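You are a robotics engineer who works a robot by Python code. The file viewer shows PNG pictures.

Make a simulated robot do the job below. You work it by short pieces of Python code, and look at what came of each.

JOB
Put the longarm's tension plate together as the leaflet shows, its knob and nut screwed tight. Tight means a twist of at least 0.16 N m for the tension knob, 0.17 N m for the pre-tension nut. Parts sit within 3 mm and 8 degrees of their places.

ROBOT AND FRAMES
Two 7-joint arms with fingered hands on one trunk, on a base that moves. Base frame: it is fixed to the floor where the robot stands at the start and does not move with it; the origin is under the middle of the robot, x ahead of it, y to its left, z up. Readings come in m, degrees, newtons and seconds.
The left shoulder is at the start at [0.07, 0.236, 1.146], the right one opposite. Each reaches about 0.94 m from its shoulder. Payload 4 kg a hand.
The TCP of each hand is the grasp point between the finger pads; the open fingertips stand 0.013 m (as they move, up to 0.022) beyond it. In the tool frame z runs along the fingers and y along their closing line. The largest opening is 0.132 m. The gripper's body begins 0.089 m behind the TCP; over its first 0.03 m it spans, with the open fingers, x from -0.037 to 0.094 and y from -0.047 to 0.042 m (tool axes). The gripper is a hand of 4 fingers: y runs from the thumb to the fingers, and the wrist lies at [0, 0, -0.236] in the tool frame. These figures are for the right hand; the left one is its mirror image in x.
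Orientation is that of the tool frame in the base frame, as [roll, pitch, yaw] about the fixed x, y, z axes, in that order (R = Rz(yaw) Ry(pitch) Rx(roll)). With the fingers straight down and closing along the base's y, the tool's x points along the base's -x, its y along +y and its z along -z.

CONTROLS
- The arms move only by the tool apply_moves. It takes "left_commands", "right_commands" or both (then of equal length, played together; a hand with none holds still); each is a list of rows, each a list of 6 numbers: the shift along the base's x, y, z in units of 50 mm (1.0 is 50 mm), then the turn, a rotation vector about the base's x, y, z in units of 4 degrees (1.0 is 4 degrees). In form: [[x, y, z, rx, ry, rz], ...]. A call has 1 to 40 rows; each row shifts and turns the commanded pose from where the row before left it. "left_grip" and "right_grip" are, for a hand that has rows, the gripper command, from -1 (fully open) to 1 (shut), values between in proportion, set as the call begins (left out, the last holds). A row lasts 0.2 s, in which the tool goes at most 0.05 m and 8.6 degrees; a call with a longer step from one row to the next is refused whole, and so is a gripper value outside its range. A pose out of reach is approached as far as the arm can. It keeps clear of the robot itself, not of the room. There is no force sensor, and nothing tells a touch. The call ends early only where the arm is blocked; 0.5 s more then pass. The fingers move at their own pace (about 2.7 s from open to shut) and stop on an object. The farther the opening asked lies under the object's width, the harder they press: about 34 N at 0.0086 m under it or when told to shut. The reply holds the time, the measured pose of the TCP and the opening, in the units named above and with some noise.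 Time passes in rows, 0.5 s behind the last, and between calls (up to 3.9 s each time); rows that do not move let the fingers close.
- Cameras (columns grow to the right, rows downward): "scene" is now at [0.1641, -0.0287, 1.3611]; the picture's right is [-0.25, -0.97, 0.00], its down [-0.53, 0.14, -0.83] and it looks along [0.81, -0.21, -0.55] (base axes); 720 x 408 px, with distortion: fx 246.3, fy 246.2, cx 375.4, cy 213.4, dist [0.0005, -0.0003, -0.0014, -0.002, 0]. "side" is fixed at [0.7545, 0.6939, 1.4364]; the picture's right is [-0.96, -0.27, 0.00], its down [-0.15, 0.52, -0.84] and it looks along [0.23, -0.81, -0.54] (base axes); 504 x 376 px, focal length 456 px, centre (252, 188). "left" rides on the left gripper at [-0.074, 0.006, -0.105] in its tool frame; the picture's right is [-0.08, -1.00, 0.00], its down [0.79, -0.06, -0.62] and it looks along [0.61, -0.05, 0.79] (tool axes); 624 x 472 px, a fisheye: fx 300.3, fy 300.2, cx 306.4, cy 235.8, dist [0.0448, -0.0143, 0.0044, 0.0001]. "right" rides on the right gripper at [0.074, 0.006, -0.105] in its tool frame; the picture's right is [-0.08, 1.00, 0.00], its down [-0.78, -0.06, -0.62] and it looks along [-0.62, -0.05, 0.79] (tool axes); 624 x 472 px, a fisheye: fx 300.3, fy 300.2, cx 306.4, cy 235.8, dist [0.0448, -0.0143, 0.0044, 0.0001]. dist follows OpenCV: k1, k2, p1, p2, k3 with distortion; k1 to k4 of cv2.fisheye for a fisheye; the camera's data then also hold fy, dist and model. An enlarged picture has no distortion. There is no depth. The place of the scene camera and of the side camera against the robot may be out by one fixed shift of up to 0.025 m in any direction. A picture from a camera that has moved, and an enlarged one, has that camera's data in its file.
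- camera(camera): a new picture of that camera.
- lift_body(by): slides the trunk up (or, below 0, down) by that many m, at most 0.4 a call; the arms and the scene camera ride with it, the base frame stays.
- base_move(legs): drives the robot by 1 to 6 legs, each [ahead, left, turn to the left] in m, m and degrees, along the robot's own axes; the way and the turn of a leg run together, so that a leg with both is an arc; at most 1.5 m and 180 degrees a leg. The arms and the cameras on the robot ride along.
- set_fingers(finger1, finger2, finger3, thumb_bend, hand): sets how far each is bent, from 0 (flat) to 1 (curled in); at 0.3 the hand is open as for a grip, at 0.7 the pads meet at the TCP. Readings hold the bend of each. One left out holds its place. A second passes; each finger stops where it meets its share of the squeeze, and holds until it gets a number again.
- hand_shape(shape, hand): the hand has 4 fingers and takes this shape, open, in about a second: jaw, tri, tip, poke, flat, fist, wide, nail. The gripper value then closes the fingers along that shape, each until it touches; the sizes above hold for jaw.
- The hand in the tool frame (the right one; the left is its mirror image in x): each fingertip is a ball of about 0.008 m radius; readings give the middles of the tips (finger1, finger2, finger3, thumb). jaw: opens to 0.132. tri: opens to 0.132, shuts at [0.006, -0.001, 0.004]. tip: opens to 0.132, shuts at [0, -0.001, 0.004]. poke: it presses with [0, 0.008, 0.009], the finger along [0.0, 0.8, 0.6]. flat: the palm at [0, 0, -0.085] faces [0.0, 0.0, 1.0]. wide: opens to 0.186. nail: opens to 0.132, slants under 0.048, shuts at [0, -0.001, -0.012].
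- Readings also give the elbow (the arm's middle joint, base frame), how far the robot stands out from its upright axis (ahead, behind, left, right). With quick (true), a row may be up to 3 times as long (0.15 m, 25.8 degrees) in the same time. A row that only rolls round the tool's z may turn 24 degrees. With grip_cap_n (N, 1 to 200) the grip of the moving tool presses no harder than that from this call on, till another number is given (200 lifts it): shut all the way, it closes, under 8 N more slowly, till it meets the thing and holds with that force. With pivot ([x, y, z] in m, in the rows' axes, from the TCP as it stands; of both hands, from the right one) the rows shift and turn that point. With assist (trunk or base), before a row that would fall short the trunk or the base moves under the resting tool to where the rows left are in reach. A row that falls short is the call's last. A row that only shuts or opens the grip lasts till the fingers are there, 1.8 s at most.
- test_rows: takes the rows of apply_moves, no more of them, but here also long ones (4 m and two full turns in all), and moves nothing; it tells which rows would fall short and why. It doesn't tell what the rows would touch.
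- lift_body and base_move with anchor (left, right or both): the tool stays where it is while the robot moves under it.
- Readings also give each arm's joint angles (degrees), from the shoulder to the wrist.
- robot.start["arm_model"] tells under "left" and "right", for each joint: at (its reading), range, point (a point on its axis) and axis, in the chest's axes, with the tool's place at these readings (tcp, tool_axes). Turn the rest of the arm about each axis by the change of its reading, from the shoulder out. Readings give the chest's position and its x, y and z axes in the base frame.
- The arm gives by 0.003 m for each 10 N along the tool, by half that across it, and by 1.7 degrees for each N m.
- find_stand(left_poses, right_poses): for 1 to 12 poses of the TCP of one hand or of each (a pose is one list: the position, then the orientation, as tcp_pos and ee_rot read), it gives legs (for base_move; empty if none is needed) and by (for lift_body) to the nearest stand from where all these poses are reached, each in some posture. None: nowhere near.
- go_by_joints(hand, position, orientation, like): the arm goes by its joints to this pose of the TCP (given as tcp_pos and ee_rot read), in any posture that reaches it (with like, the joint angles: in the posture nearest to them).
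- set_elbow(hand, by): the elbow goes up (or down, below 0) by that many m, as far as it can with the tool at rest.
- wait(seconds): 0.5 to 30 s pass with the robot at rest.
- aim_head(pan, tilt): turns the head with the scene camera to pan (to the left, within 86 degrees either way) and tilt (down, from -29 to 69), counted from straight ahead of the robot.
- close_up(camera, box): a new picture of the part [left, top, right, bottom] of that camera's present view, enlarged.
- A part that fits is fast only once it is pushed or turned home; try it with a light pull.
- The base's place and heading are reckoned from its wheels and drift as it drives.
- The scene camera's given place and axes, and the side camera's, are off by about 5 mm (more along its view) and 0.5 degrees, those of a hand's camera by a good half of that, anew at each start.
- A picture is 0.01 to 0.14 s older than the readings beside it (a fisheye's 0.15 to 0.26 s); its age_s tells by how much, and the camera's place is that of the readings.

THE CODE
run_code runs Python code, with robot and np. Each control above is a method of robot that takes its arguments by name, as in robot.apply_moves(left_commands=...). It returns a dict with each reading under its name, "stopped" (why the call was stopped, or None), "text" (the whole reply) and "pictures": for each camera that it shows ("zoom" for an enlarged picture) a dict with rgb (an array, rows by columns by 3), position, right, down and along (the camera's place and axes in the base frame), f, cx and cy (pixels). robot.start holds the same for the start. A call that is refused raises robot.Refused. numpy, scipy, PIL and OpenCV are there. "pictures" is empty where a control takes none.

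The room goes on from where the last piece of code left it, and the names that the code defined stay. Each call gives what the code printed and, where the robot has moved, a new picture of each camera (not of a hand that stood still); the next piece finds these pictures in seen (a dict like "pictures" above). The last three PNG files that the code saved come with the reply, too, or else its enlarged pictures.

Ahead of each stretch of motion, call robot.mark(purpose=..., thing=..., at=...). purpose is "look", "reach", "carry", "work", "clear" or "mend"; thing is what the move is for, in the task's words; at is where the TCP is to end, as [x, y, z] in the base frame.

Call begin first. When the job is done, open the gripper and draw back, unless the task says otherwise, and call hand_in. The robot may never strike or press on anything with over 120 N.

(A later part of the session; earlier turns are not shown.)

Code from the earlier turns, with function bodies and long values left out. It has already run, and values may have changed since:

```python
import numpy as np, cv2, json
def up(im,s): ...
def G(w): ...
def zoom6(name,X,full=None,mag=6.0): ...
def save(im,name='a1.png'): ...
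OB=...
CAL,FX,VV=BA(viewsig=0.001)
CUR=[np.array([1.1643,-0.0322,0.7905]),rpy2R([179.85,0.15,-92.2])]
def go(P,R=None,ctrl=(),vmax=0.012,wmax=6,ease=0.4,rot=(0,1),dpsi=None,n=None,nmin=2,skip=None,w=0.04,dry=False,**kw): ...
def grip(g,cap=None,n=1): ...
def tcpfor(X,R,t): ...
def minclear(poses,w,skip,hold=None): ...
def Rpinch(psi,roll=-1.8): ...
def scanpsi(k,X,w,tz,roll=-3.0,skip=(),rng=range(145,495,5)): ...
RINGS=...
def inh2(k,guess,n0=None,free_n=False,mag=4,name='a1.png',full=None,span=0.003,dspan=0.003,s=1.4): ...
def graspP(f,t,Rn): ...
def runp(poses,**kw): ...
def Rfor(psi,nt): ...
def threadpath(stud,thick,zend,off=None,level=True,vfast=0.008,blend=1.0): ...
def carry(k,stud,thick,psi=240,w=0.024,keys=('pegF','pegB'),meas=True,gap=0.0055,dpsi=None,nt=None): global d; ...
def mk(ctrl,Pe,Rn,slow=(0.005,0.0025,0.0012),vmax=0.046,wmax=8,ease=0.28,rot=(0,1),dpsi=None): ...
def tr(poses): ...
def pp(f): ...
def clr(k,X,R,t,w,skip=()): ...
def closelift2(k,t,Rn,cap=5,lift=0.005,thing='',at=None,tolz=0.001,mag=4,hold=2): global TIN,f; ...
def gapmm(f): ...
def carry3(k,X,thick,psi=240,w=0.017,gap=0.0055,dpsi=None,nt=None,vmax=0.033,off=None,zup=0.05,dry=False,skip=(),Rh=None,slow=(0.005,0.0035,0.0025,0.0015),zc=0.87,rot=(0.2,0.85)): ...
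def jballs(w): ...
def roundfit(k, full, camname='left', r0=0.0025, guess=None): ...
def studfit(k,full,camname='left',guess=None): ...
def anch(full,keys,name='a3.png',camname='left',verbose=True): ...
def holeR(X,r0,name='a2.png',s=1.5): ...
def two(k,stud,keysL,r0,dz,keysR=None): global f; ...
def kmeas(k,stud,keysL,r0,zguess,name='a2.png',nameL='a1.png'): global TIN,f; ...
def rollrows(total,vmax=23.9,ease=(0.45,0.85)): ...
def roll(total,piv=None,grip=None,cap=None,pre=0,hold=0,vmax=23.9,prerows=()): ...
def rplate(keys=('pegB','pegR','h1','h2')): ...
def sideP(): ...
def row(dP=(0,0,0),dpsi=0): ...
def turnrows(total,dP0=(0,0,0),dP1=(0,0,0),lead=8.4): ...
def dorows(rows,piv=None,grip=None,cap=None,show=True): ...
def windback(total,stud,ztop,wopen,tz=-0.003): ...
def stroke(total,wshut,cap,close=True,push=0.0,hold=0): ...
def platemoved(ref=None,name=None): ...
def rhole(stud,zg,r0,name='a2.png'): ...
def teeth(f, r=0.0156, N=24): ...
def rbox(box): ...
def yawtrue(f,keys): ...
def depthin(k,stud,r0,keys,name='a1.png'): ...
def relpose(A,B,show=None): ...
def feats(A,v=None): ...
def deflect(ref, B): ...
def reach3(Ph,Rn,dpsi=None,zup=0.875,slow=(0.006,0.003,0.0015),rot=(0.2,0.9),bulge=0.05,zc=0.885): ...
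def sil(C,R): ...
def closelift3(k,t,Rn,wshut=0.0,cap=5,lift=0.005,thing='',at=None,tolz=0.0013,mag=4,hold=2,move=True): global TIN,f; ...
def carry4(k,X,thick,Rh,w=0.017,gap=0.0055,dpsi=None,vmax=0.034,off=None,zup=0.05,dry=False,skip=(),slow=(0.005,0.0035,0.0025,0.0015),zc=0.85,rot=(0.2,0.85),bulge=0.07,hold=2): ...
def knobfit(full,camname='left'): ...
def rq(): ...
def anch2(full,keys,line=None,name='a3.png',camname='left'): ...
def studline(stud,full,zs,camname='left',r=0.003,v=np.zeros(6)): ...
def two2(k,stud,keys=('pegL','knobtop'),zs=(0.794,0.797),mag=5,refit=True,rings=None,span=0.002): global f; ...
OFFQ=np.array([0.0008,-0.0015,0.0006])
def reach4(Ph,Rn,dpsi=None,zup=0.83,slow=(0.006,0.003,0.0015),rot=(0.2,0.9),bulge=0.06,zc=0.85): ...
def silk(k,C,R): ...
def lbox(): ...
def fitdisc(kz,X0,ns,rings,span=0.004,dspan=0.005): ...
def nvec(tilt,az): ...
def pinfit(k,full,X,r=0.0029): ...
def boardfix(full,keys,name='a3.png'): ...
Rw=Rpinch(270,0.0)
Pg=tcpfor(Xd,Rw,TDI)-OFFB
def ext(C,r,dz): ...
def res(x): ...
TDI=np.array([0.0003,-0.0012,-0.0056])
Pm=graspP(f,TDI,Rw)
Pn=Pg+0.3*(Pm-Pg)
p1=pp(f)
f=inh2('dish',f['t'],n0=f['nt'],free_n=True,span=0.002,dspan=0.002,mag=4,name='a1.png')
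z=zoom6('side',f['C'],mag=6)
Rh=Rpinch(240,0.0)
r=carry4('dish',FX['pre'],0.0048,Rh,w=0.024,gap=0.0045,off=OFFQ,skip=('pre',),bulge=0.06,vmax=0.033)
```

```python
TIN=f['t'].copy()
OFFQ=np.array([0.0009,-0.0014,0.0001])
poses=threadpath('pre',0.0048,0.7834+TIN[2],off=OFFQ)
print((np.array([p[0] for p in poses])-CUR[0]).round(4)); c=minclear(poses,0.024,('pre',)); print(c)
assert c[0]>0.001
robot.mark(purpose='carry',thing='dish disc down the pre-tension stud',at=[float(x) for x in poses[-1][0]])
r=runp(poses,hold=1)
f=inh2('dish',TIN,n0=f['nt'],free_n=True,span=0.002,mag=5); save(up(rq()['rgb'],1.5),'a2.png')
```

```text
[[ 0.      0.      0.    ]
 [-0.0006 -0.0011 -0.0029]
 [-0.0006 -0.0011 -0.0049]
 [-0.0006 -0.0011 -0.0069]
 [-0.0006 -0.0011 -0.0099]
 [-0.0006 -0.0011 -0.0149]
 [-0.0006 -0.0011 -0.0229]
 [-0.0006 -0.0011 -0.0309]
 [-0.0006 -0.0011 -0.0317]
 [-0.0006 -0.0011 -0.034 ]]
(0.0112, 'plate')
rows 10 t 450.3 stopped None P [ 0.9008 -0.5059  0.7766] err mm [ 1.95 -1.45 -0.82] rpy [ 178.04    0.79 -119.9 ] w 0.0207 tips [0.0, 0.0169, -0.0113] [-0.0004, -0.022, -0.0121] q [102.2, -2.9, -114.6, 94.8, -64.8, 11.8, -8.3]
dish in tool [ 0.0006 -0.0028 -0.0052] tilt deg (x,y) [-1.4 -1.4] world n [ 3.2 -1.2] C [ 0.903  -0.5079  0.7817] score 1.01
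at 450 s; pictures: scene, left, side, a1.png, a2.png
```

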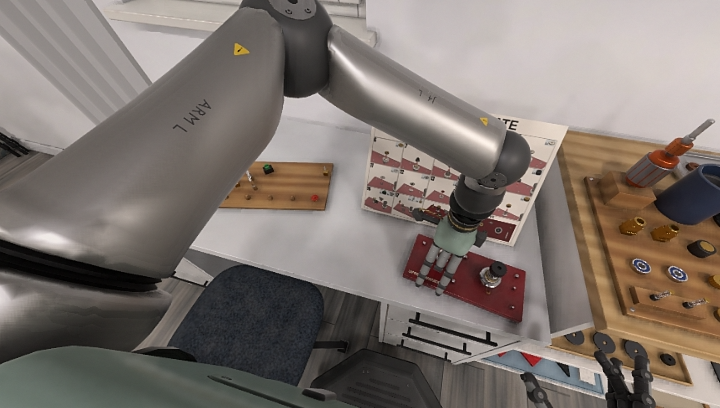

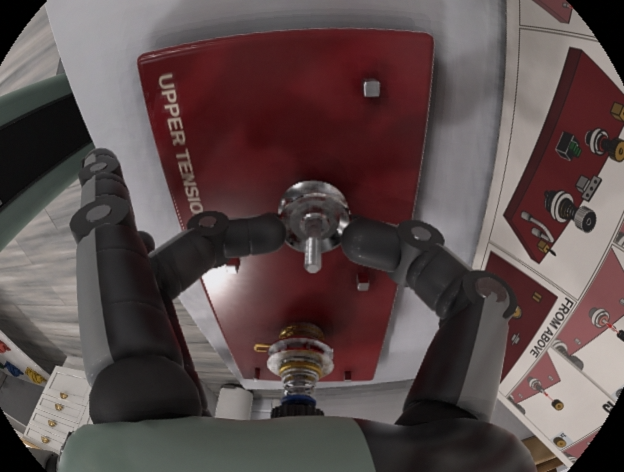

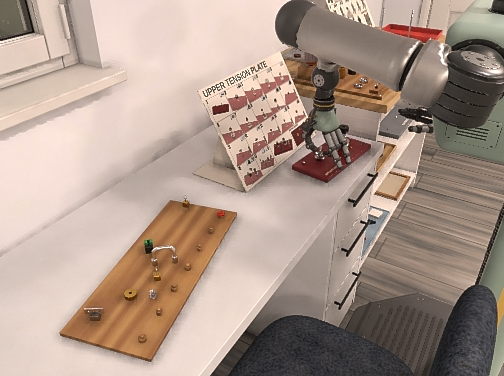

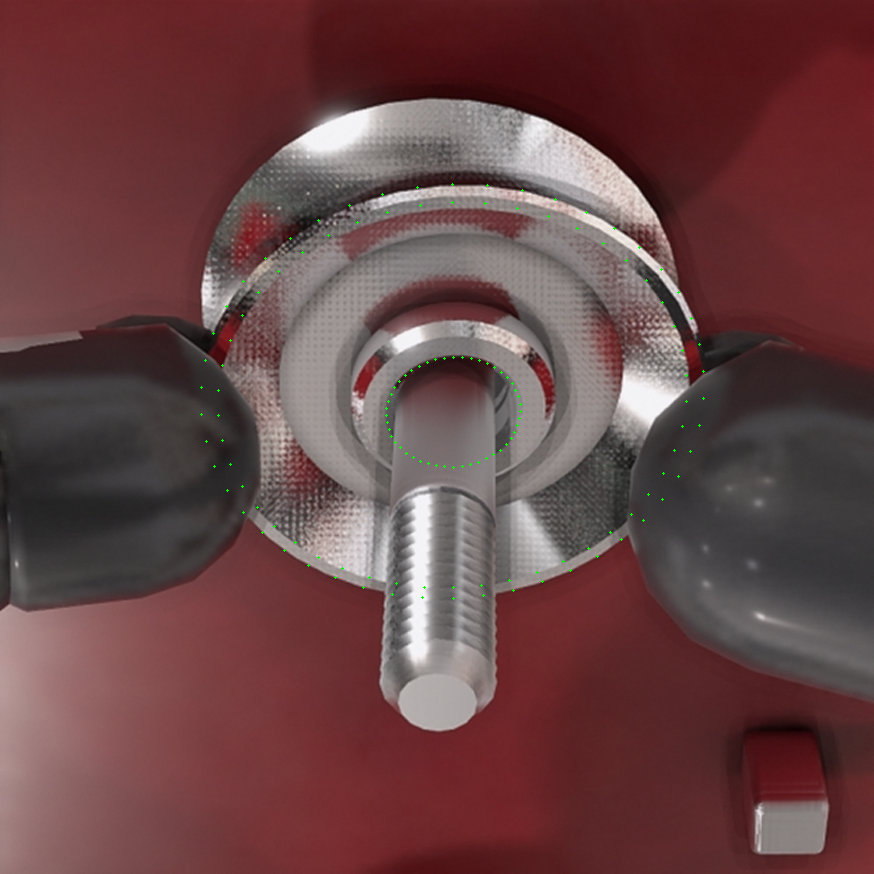

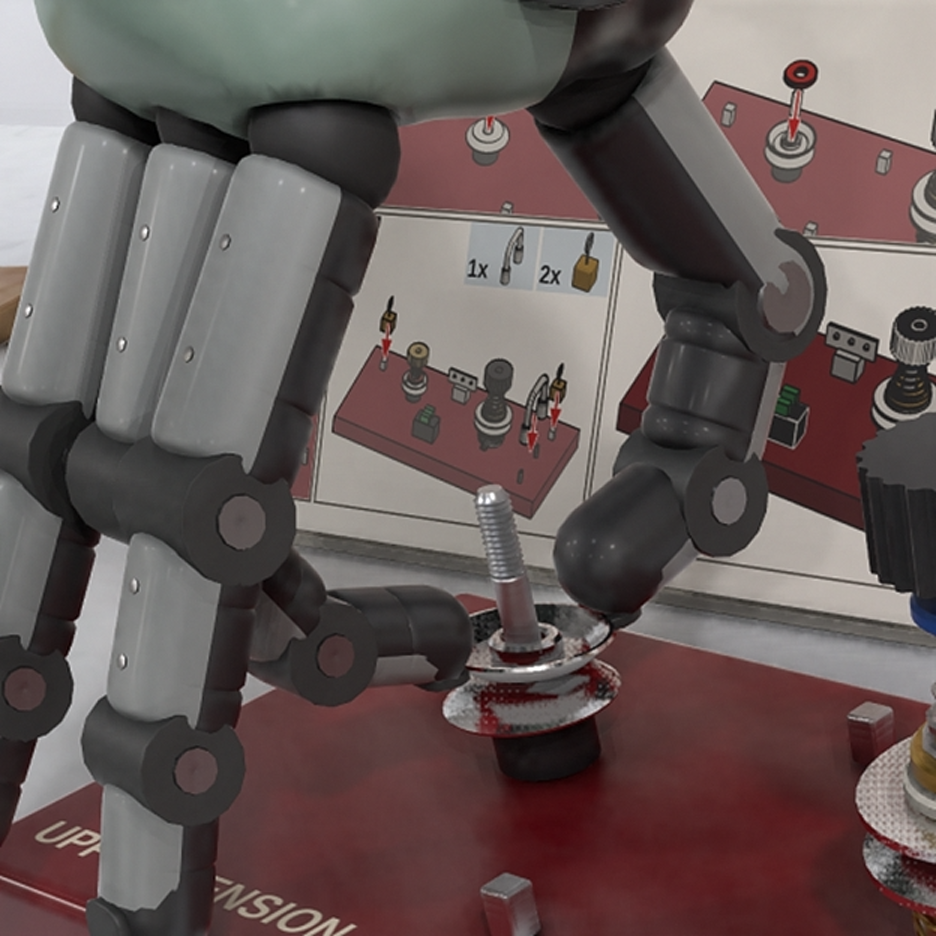

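```python
OB['pre']=[(FX['pre'][0],FX['pre'][1],0.003,0.8081),(FX['pre'][0],FX['pre'][1],0.0155,0.783)]
Xr=np.array([1.0949,-0.1667,0.7605])
Rw=Rpinch(262,-3.0); TR=np.array([0.0003,-0.002,-0.0138])
OFFB2=np.array([0.0012,-0.001,-0.0003])
Pg=tcpfor(Xr,Rw,TR)-OFFB2; print(Pg)
Ph=Pg+[0,0.0,0.013]
poses=reach4(Ph,Rw,bulge=0.05)
c=minclear(poses[1:],0.036,('red','pin_red','plate')); print(len(poses),c,tr(poses)); print(RINGS['red'])
assert c[0]>0.002
robot.mark(purpose='clear',thing='dish disc',at=[float(x) for x in CUR[0]])
r=grip(G(0.036),n=1)
robot.mark(purpose='reach',thing='red washer',at=[float(x) for x in Pg])
r=runp(poses,hold=2)
f=inh2('red',TR+[0,0,0.013],span=0.004,dspan=0.003,mag=5,name='a1.png')
print('to grasp',((graspP(f,TR,Rw)-Pg)*1e3).round(1))
save(up(rq()['rgb'],1.5),'a2.png')
```

```text
[ 1.091  -0.165   0.7471]
18 (0.0091, 'board') every row is in reach
[(0.0093, 0, 1), (0.004, 0, 0.7)]
t 451.9 stopped None w 0.0355 tips [0.0002, 0.0258, -0.0117] [0.0002, -0.0277, -0.0121] [0.9008, -0.5071, 0.7792] [178.0, 0.7, -119.9]
rows 19 t 456.5 stopped None P [ 1.093  -0.1663  0.7598] err mm [ 1.97 -1.32 -0.33] rpy [177.33  -0.04 -97.81] w 0.0358 tips [0.0003, 0.0258, -0.0101] [0.0002, -0.0277, -0.0121] q [103.8, 43.3, -125.9, 92.1, -64.8, 11.2, -35.9]
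red in tool [-0.0003 -0.0023 -0.0038] tilt deg (x,y) [0.  2.7] world n [0. 0.] C [ 1.0955 -0.1664  0.7635] score 0.84
to grasp [-0.2  0.6  3. ]
at 457 s; pictures: scene, right, left, side, a1.png, a2.png
```

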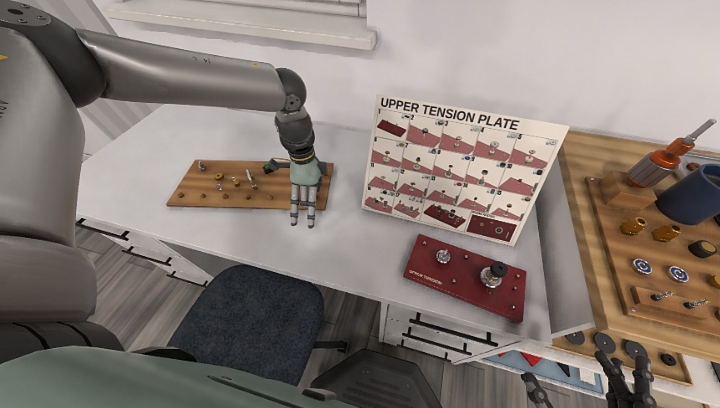

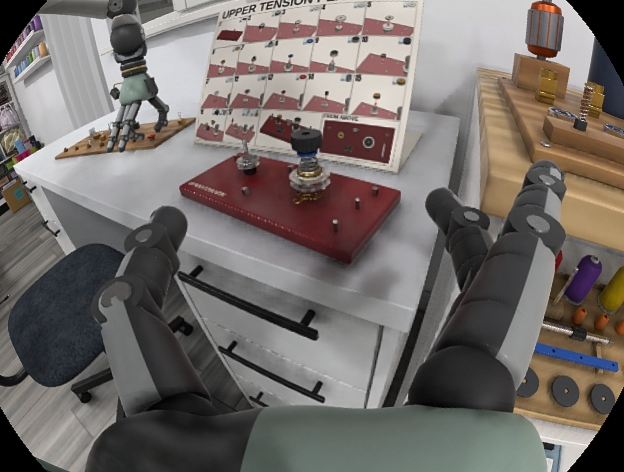

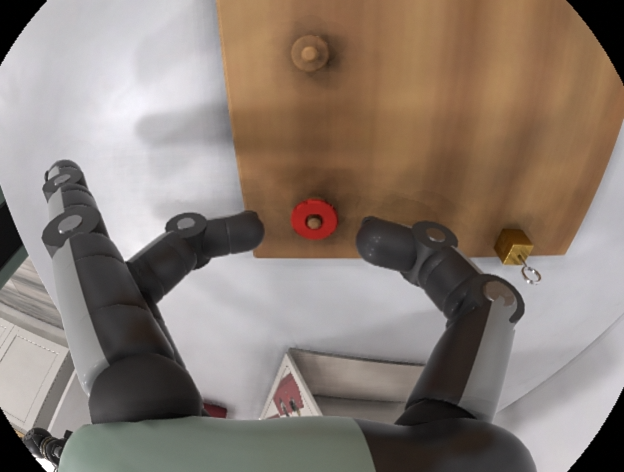

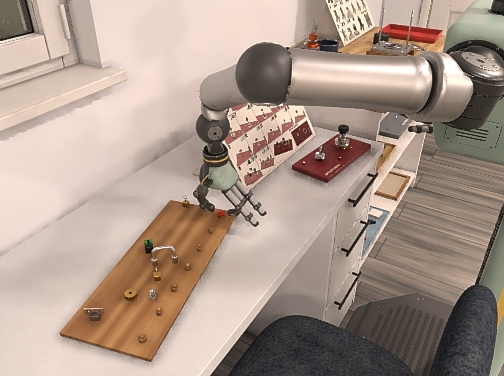

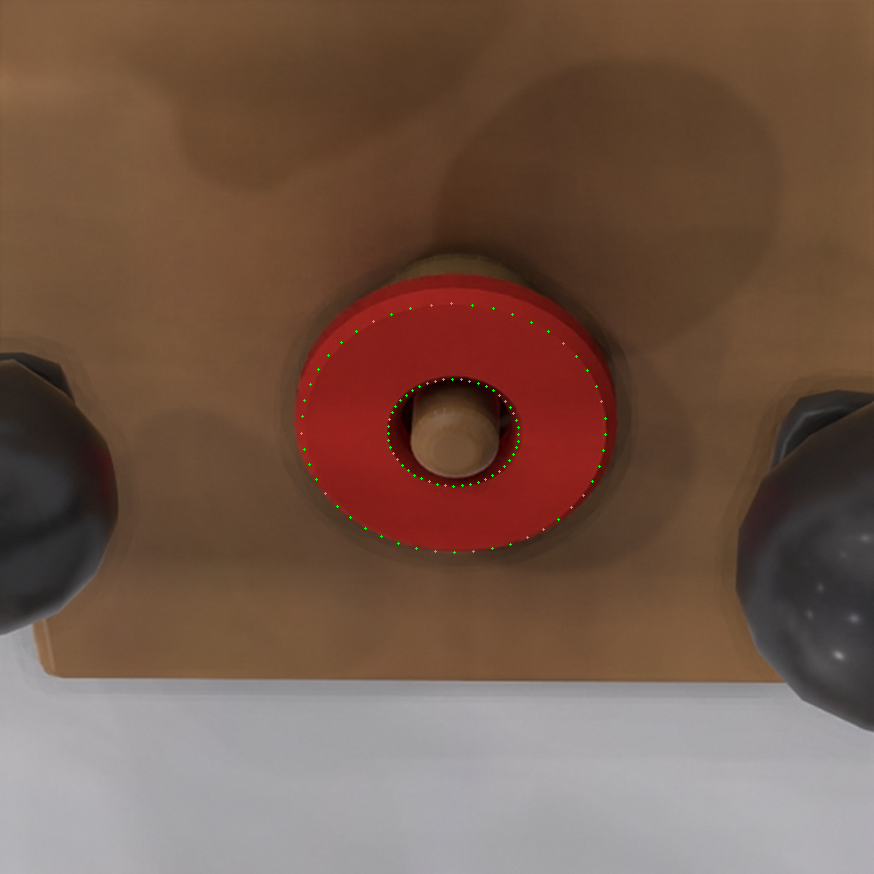

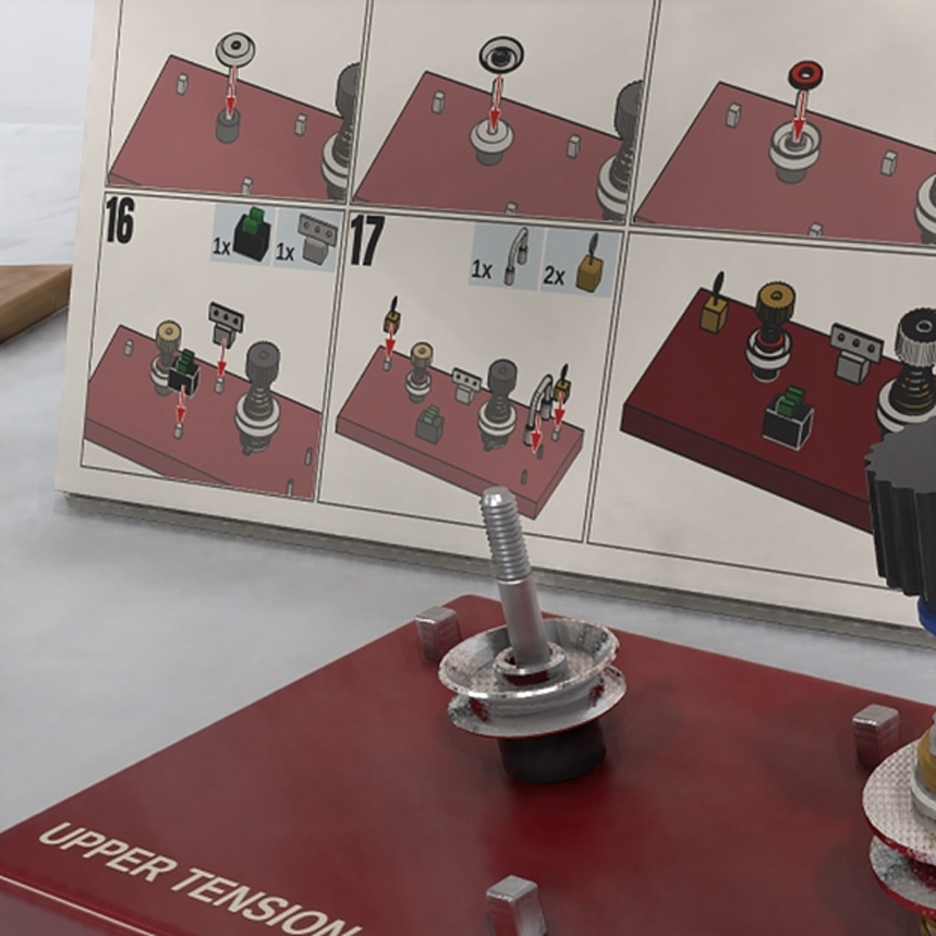

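```python
RINGS['red']=[(0.00958,0,1),(0.00412,0,0.7)]
f=inh2('red',[0.0019,-0.0023,-0.0008],span=0.001,dspan=0.002,mag=5,name=None)
Pm=graspP(f,TR,Rw); Pn=Pg+0.35*(Pm-Pg); Pn[2]=Pg[2]+0.0002; print(Pm-Pg,Pn-Pg)
r=go(Pn,ctrl=[np.r_[Pn[:2],CUR[0][2]-0.003]],vmax=0.005,hold=1,grip=G(0.028))
f=inh2('red',TR,span=0.002,dspan=0.002,mag=5,name='a1.png')
print('to grasp',((graspP(f,TR,Rw)-CUR[0])*1e3).round(1),r['left_fingertips'])
z=zoom6('side',f['C'],mag=6); save(up(z['rgb'],2),'a2.png')
```

```text
red in tool [ 0.0018 -0.0026 -0.0009] tilt deg (x,y) [0.  2.7] world n [0. 0.] C [ 1.0954 -0.1685  0.7606] score 0.84
[-0.0003 -0.0015  0.0001] [-0.0001 -0.0005  0.0002]
rows 6 t 458.0 stopped None P [ 1.0939 -0.1678  0.7473] err mm [ 2.94 -2.26 -0.06] rpy [177.36  -0.18 -97.86] w 0.028 tips [0.0004, 0.0222, -0.0106] [0.0005, -0.0224, -0.0129] q [102.3, 43.0, -126.0, 91.4, -63.7, 10.4, -36.2]
red in tool [ 0.0008 -0.0019 -0.0133] tilt deg (x,y) [0.2 2.6] world n [0. 0.] C [ 1.0962 -0.1689  0.7605] score 0.82
to grasp [-0.3 -0.4 -0.5] [[-0.0229, 0.103, -0.0123], [0.0004, 0.0222, -0.0106], [0.0223, 0.1034, -0.0122], [0.0005, -0.0224, -0.0129]]
at 458 s; pictures: scene, left, side, a1.png, a2.png
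```

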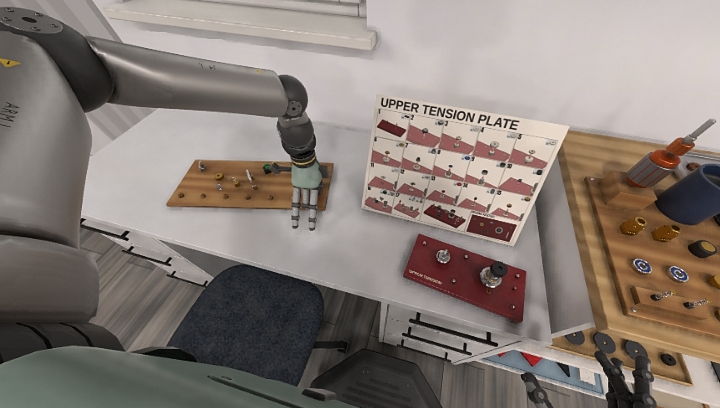

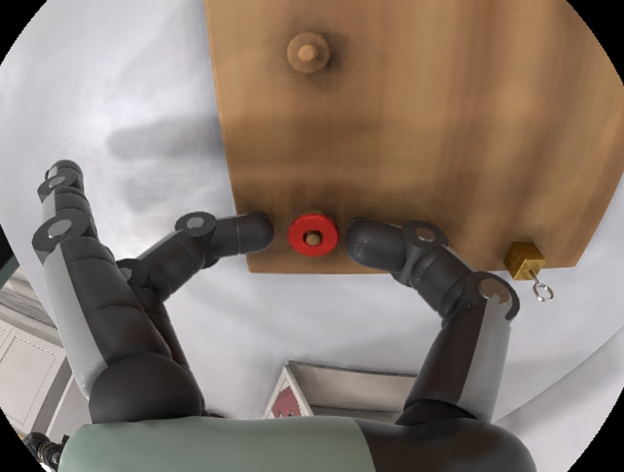

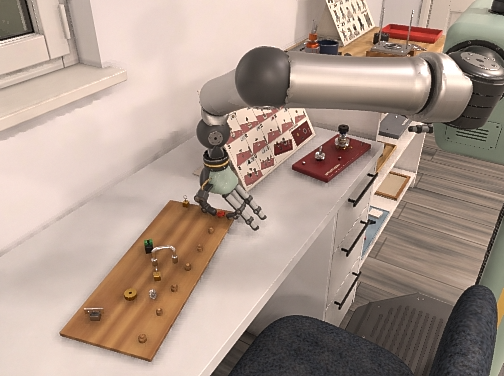

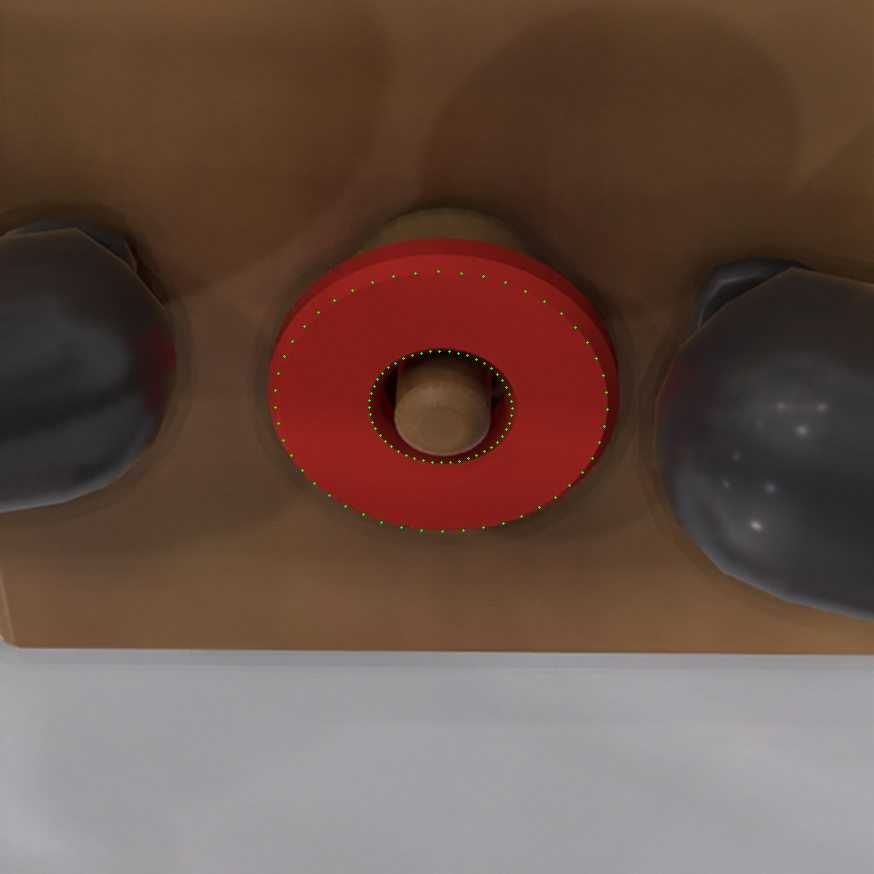

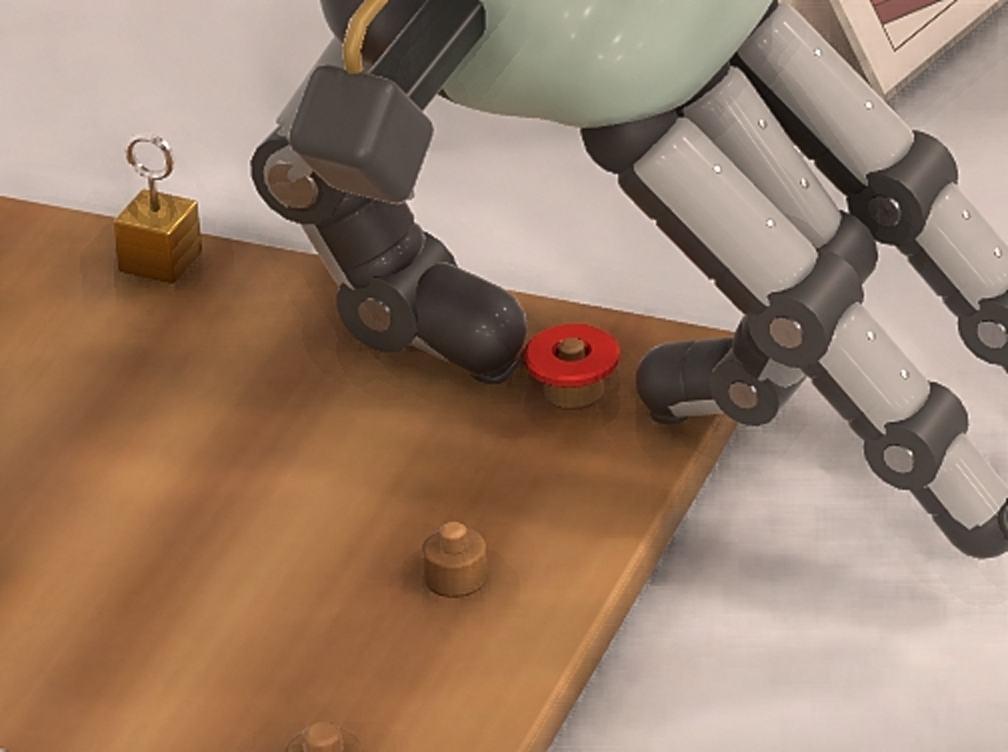

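```python
r=closelift3('red',TR,Rw,wshut=0.010,cap=6,lift=0.003,thing='red washer to the pre-tension stud',at=[0.9019,-0.5074,0.80],mag=5,hold=1)
z=zoom6('side',f['C'],mag=6); save(up(z['rgb'],2),'a2.png')
```

```text
rows 3 t 458.7 stopped None P [ 1.0938 -0.1678  0.7476] err mm [ 3.17 -1.84  0.74] rpy [177.41  -0.18 -97.84] w 0.0281 tips [0.0004, 0.0222, -0.0106] [0.0005, -0.0224, -0.0129] q [102.4, 43.1, -126.0, 91.4, -63.7, 10.4, -36.1]
red in tool [ 0.0008 -0.0018 -0.0131] tilt deg (x,y) [0.2 2.6] world n [0. 0.] C [ 1.0961 -0.1689  0.7606] score 0.85
t 460.4 stopped None w 0.0151 tips [-0.0003, 0.0139, -0.0108] [0.0001, -0.0193, -0.0132] [1.0922, -0.1683, 0.747] [177.4, -0.2, -97.8]
[[-0.0231, 0.0878, -0.0023], [-0.0003, 0.0139, -0.0108], [0.0233, 0.0883, -0.0023], [0.0001, -0.0193, -0.0132]]
red in tool [ 0.0007 -0.0018 -0.0134] tilt deg (x,y) [0.4 2. ] world n [ 0.6 -0.3] C [ 1.096  -0.1687  0.7603] score 0.78
rows 3 t 461.2 stopped None P [ 1.0916 -0.1687  0.7488] err mm [ 1.02 -2.72 -1.02] rpy [177.22  -0.14 -97.86] w 0.0151 tips [-0.0003, 0.0139, -0.0108] [0.0001, -0.0193, -0.0132] q [102.6, 43.1, -125.9, 91.7, -64.0, 10.6, -36.0]
red in tool [ 0.0005 -0.0019 -0.0136] tilt deg (x,y) [0.6 2.3] world n [ 0.4 -0.5] C [ 1.0941 -0.1695  0.7623] score 0.69
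p open, closed, lifted 8.75 8.87 8.8
at 461 s; pictures: scene, left, side, a3.png, a1.png, a2.png
```

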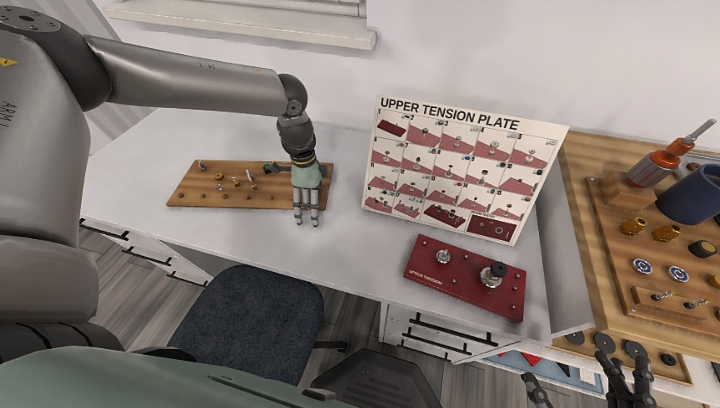

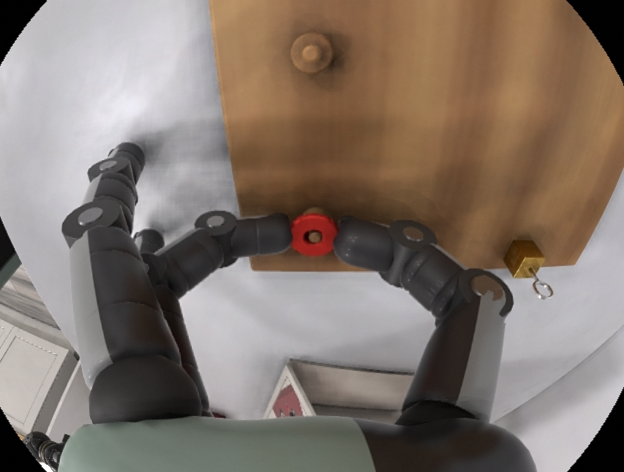

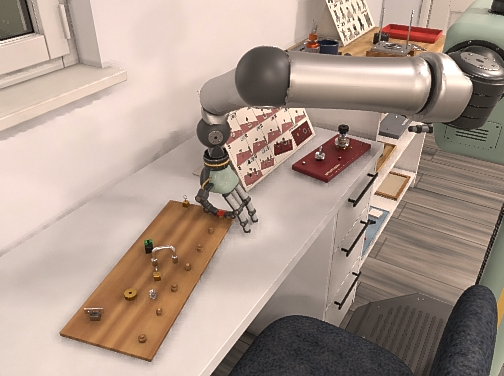

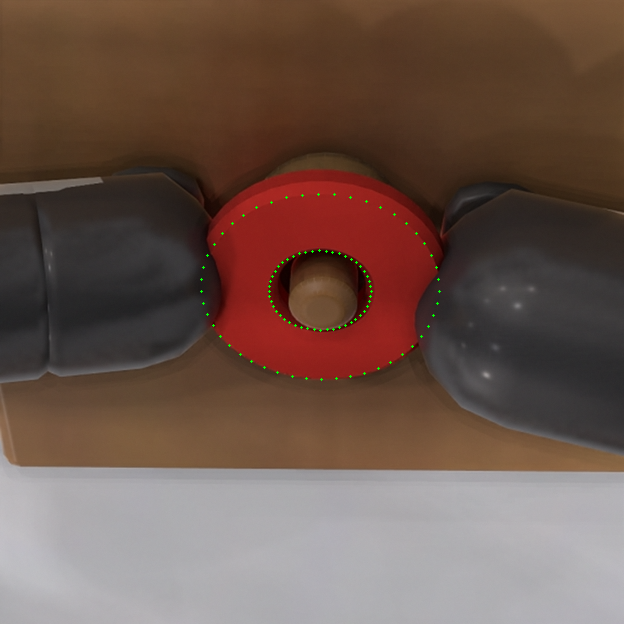

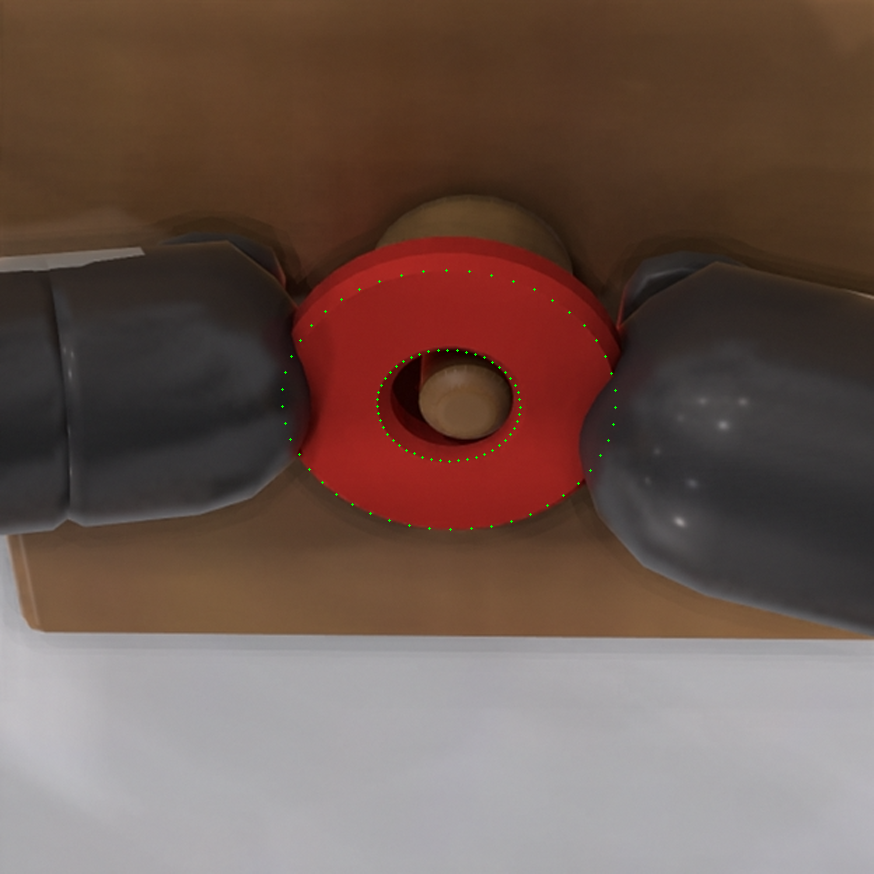

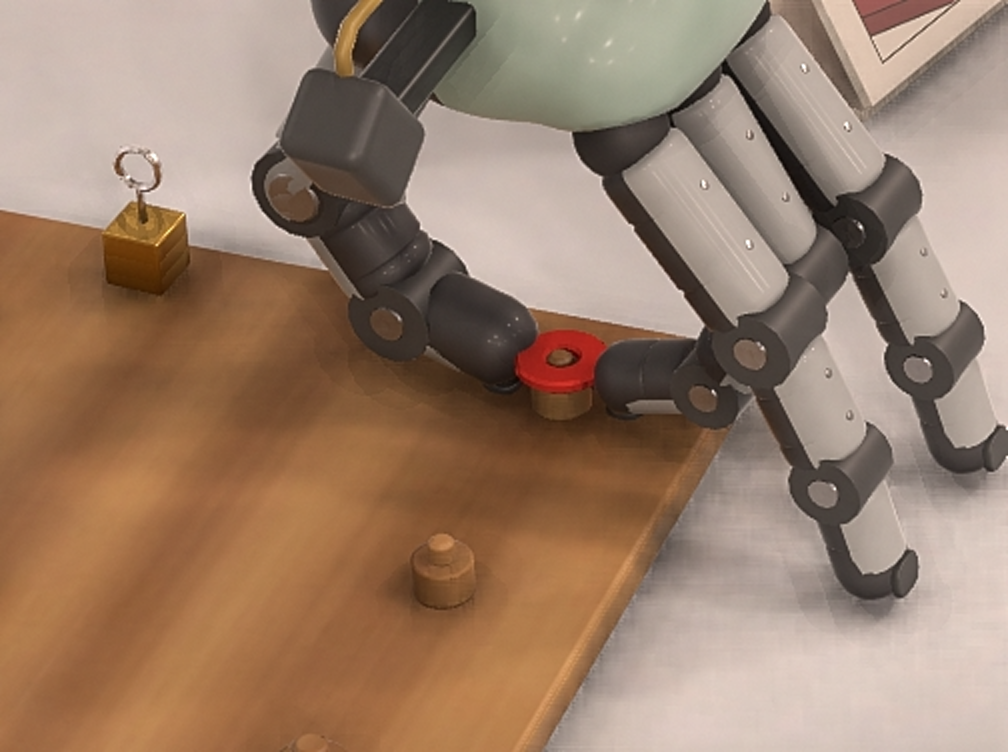

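```python
Rh=Rpinch(240,-2.6)
r=carry4('red',FX['pre'],0.0028,Rh,w=0.017,gap=0.0045,off=OFFQ+[0,0.0005,0],skip=('pre',),bulge=0.05,vmax=0.033)
a,b=two2('red','pre',zs=None)
```

```text
23 (0.0227, 'board') leaflet 0.06 every row is in reach
rows 24 t 466.7 stopped None P [ 0.9004 -0.5041  0.8013] err mm [ 1.27 -0.22 -0.51] rpy [ 177.77    0.08 -120.06] w 0.0151 tips [-0.0003, 0.0139, -0.0108] [0.0004, -0.0185, -0.0132] q [102.0, -0.8, -110.1, 95.6, -69.1, 12.0, -9.6]
red in tool [ 0.0007 -0.0018 -0.0133] tilt deg (x,y) [0.1 2.4] world n [-0.2 -0.1] C [ 0.902  -0.5059  0.8145] score 0.76
anchor [-0.74 -2.36  0.22] [-0.01  0.01  0.03] res [0.4 0.4]
left [-0.62 -0.89  6.63] both [-0.34  0.35  7.85] [0.0004, 0.0004] p 8.82 OFF [ 0.59 -1.96  0.35]
at 467 s; pictures: scene, right, left, side, a1.png, a3.png, a2.png
```

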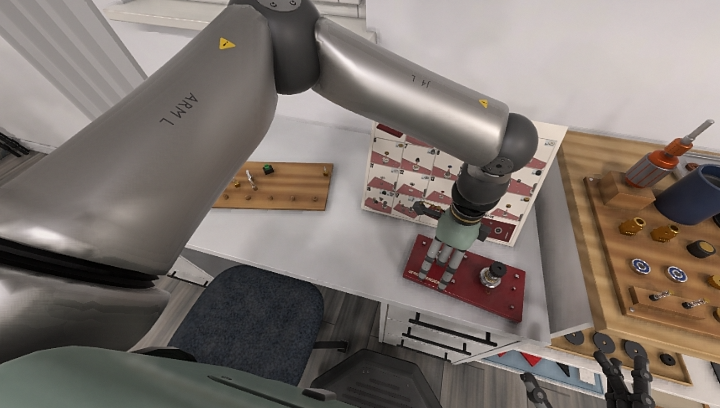

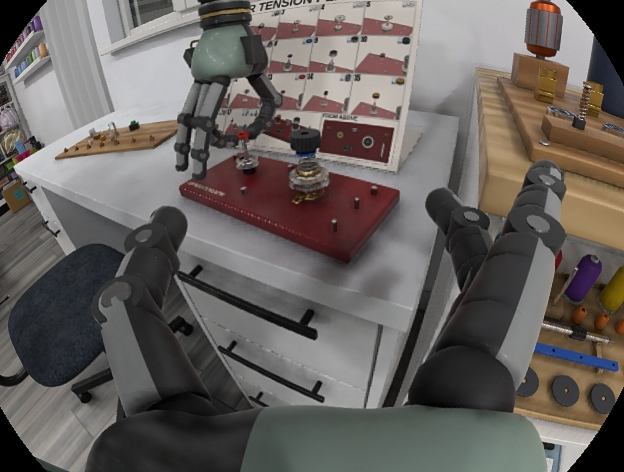

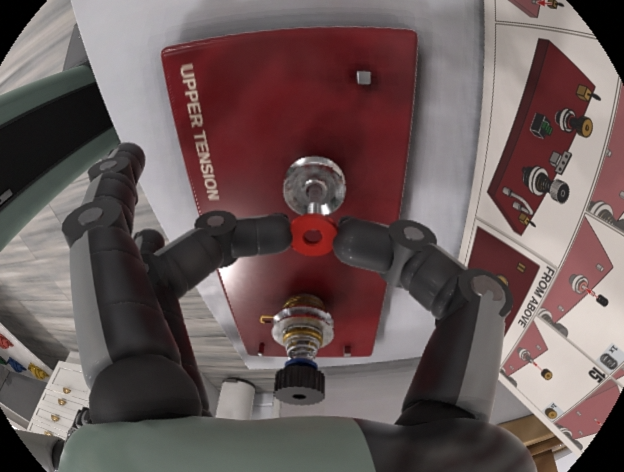

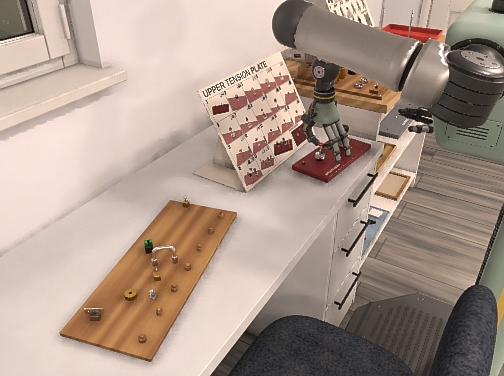

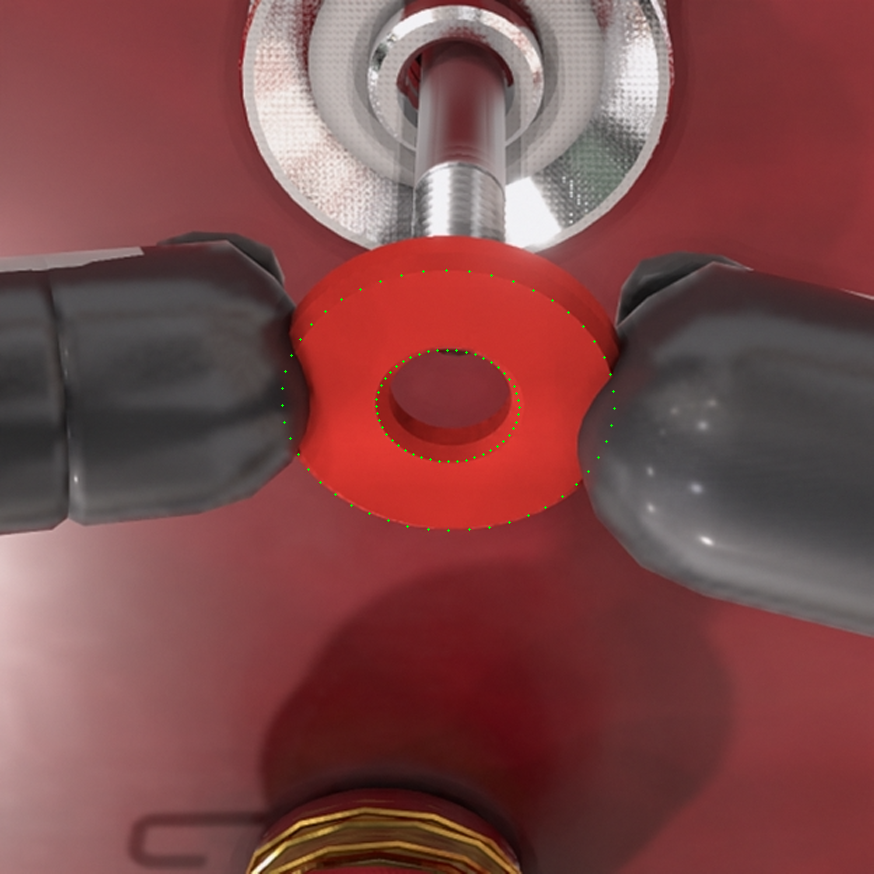

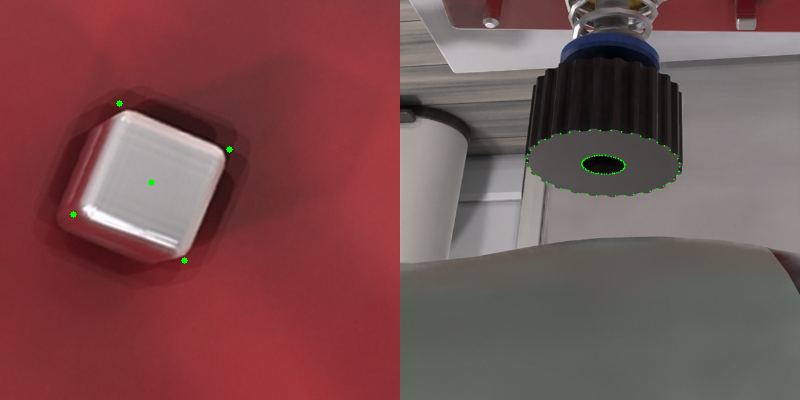

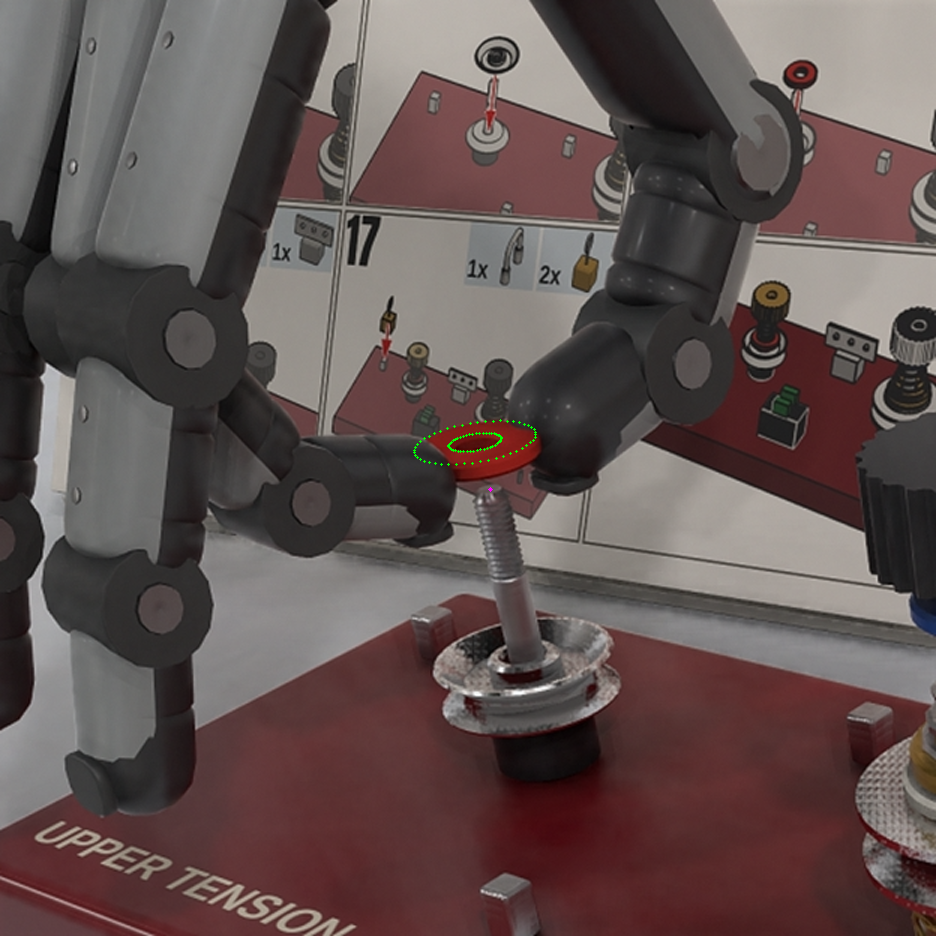

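```python
TIN=f['t'].copy()
poses=threadpath('pre',0.0028,0.7815,off=np.array([0.0008,-0.0011,0.0007]))
print((np.array([p[0] for p in poses])-CUR[0]).round(4)); c=minclear(poses,0.017,('pre',)); print(c)
assert c[0]>0.001
robot.mark(purpose='carry',thing='red washer down the pre-tension stud',at=[float(x) for x in poses[-1][0]])
r=runp(poses,hold=1)
f=inh2('red',TIN,n0=f['nt'],free_n=True,span=0.002,mag=5); save(up(rq()['rgb'],1.5),'a2.png')
scanpsi('spring',np.array([1.1356,0.1268,0.765]),0.026,-0.018,roll=-3.5)
```

```text
[[ 0.      0.      0.    ]
 [ 0.0003 -0.0006 -0.0016]
 [ 0.0003 -0.0006 -0.0033]
 [ 0.0003 -0.0006 -0.0053]
 [ 0.0003 -0.0006 -0.0073]
 [ 0.0003 -0.0006 -0.0103]
 [ 0.0003 -0.0006 -0.0153]
 [ 0.0003 -0.0006 -0.0179]
 [ 0.0003 -0.0006 -0.0204]]
(0.0152, 'plate')
rows 9 t 468.8 stopped None P [ 0.9004 -0.5057  0.7815] err mm [ 1.08 -1.27 -0.03] rpy [ 177.81    0.14 -120.09] w 0.0107 tips [0.0005, 0.0129, -0.0109] [-0.0006, -0.0154, -0.0134] q [100.5, -1.6, -112.3, 94.5, -67.1, 10.7, -9.9]
red in tool [ 0.0035 -0.001  -0.0116] tilt deg (x,y) [-2.1  3.3] world n [-0.   2.2] C [ 0.9    -0.5095  0.793 ] score 0.48
spring 165:5 245:4 250:5 425:3 430:6 435:3
at 469 s; pictures: scene, left, side, a1.png, a2.png
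```

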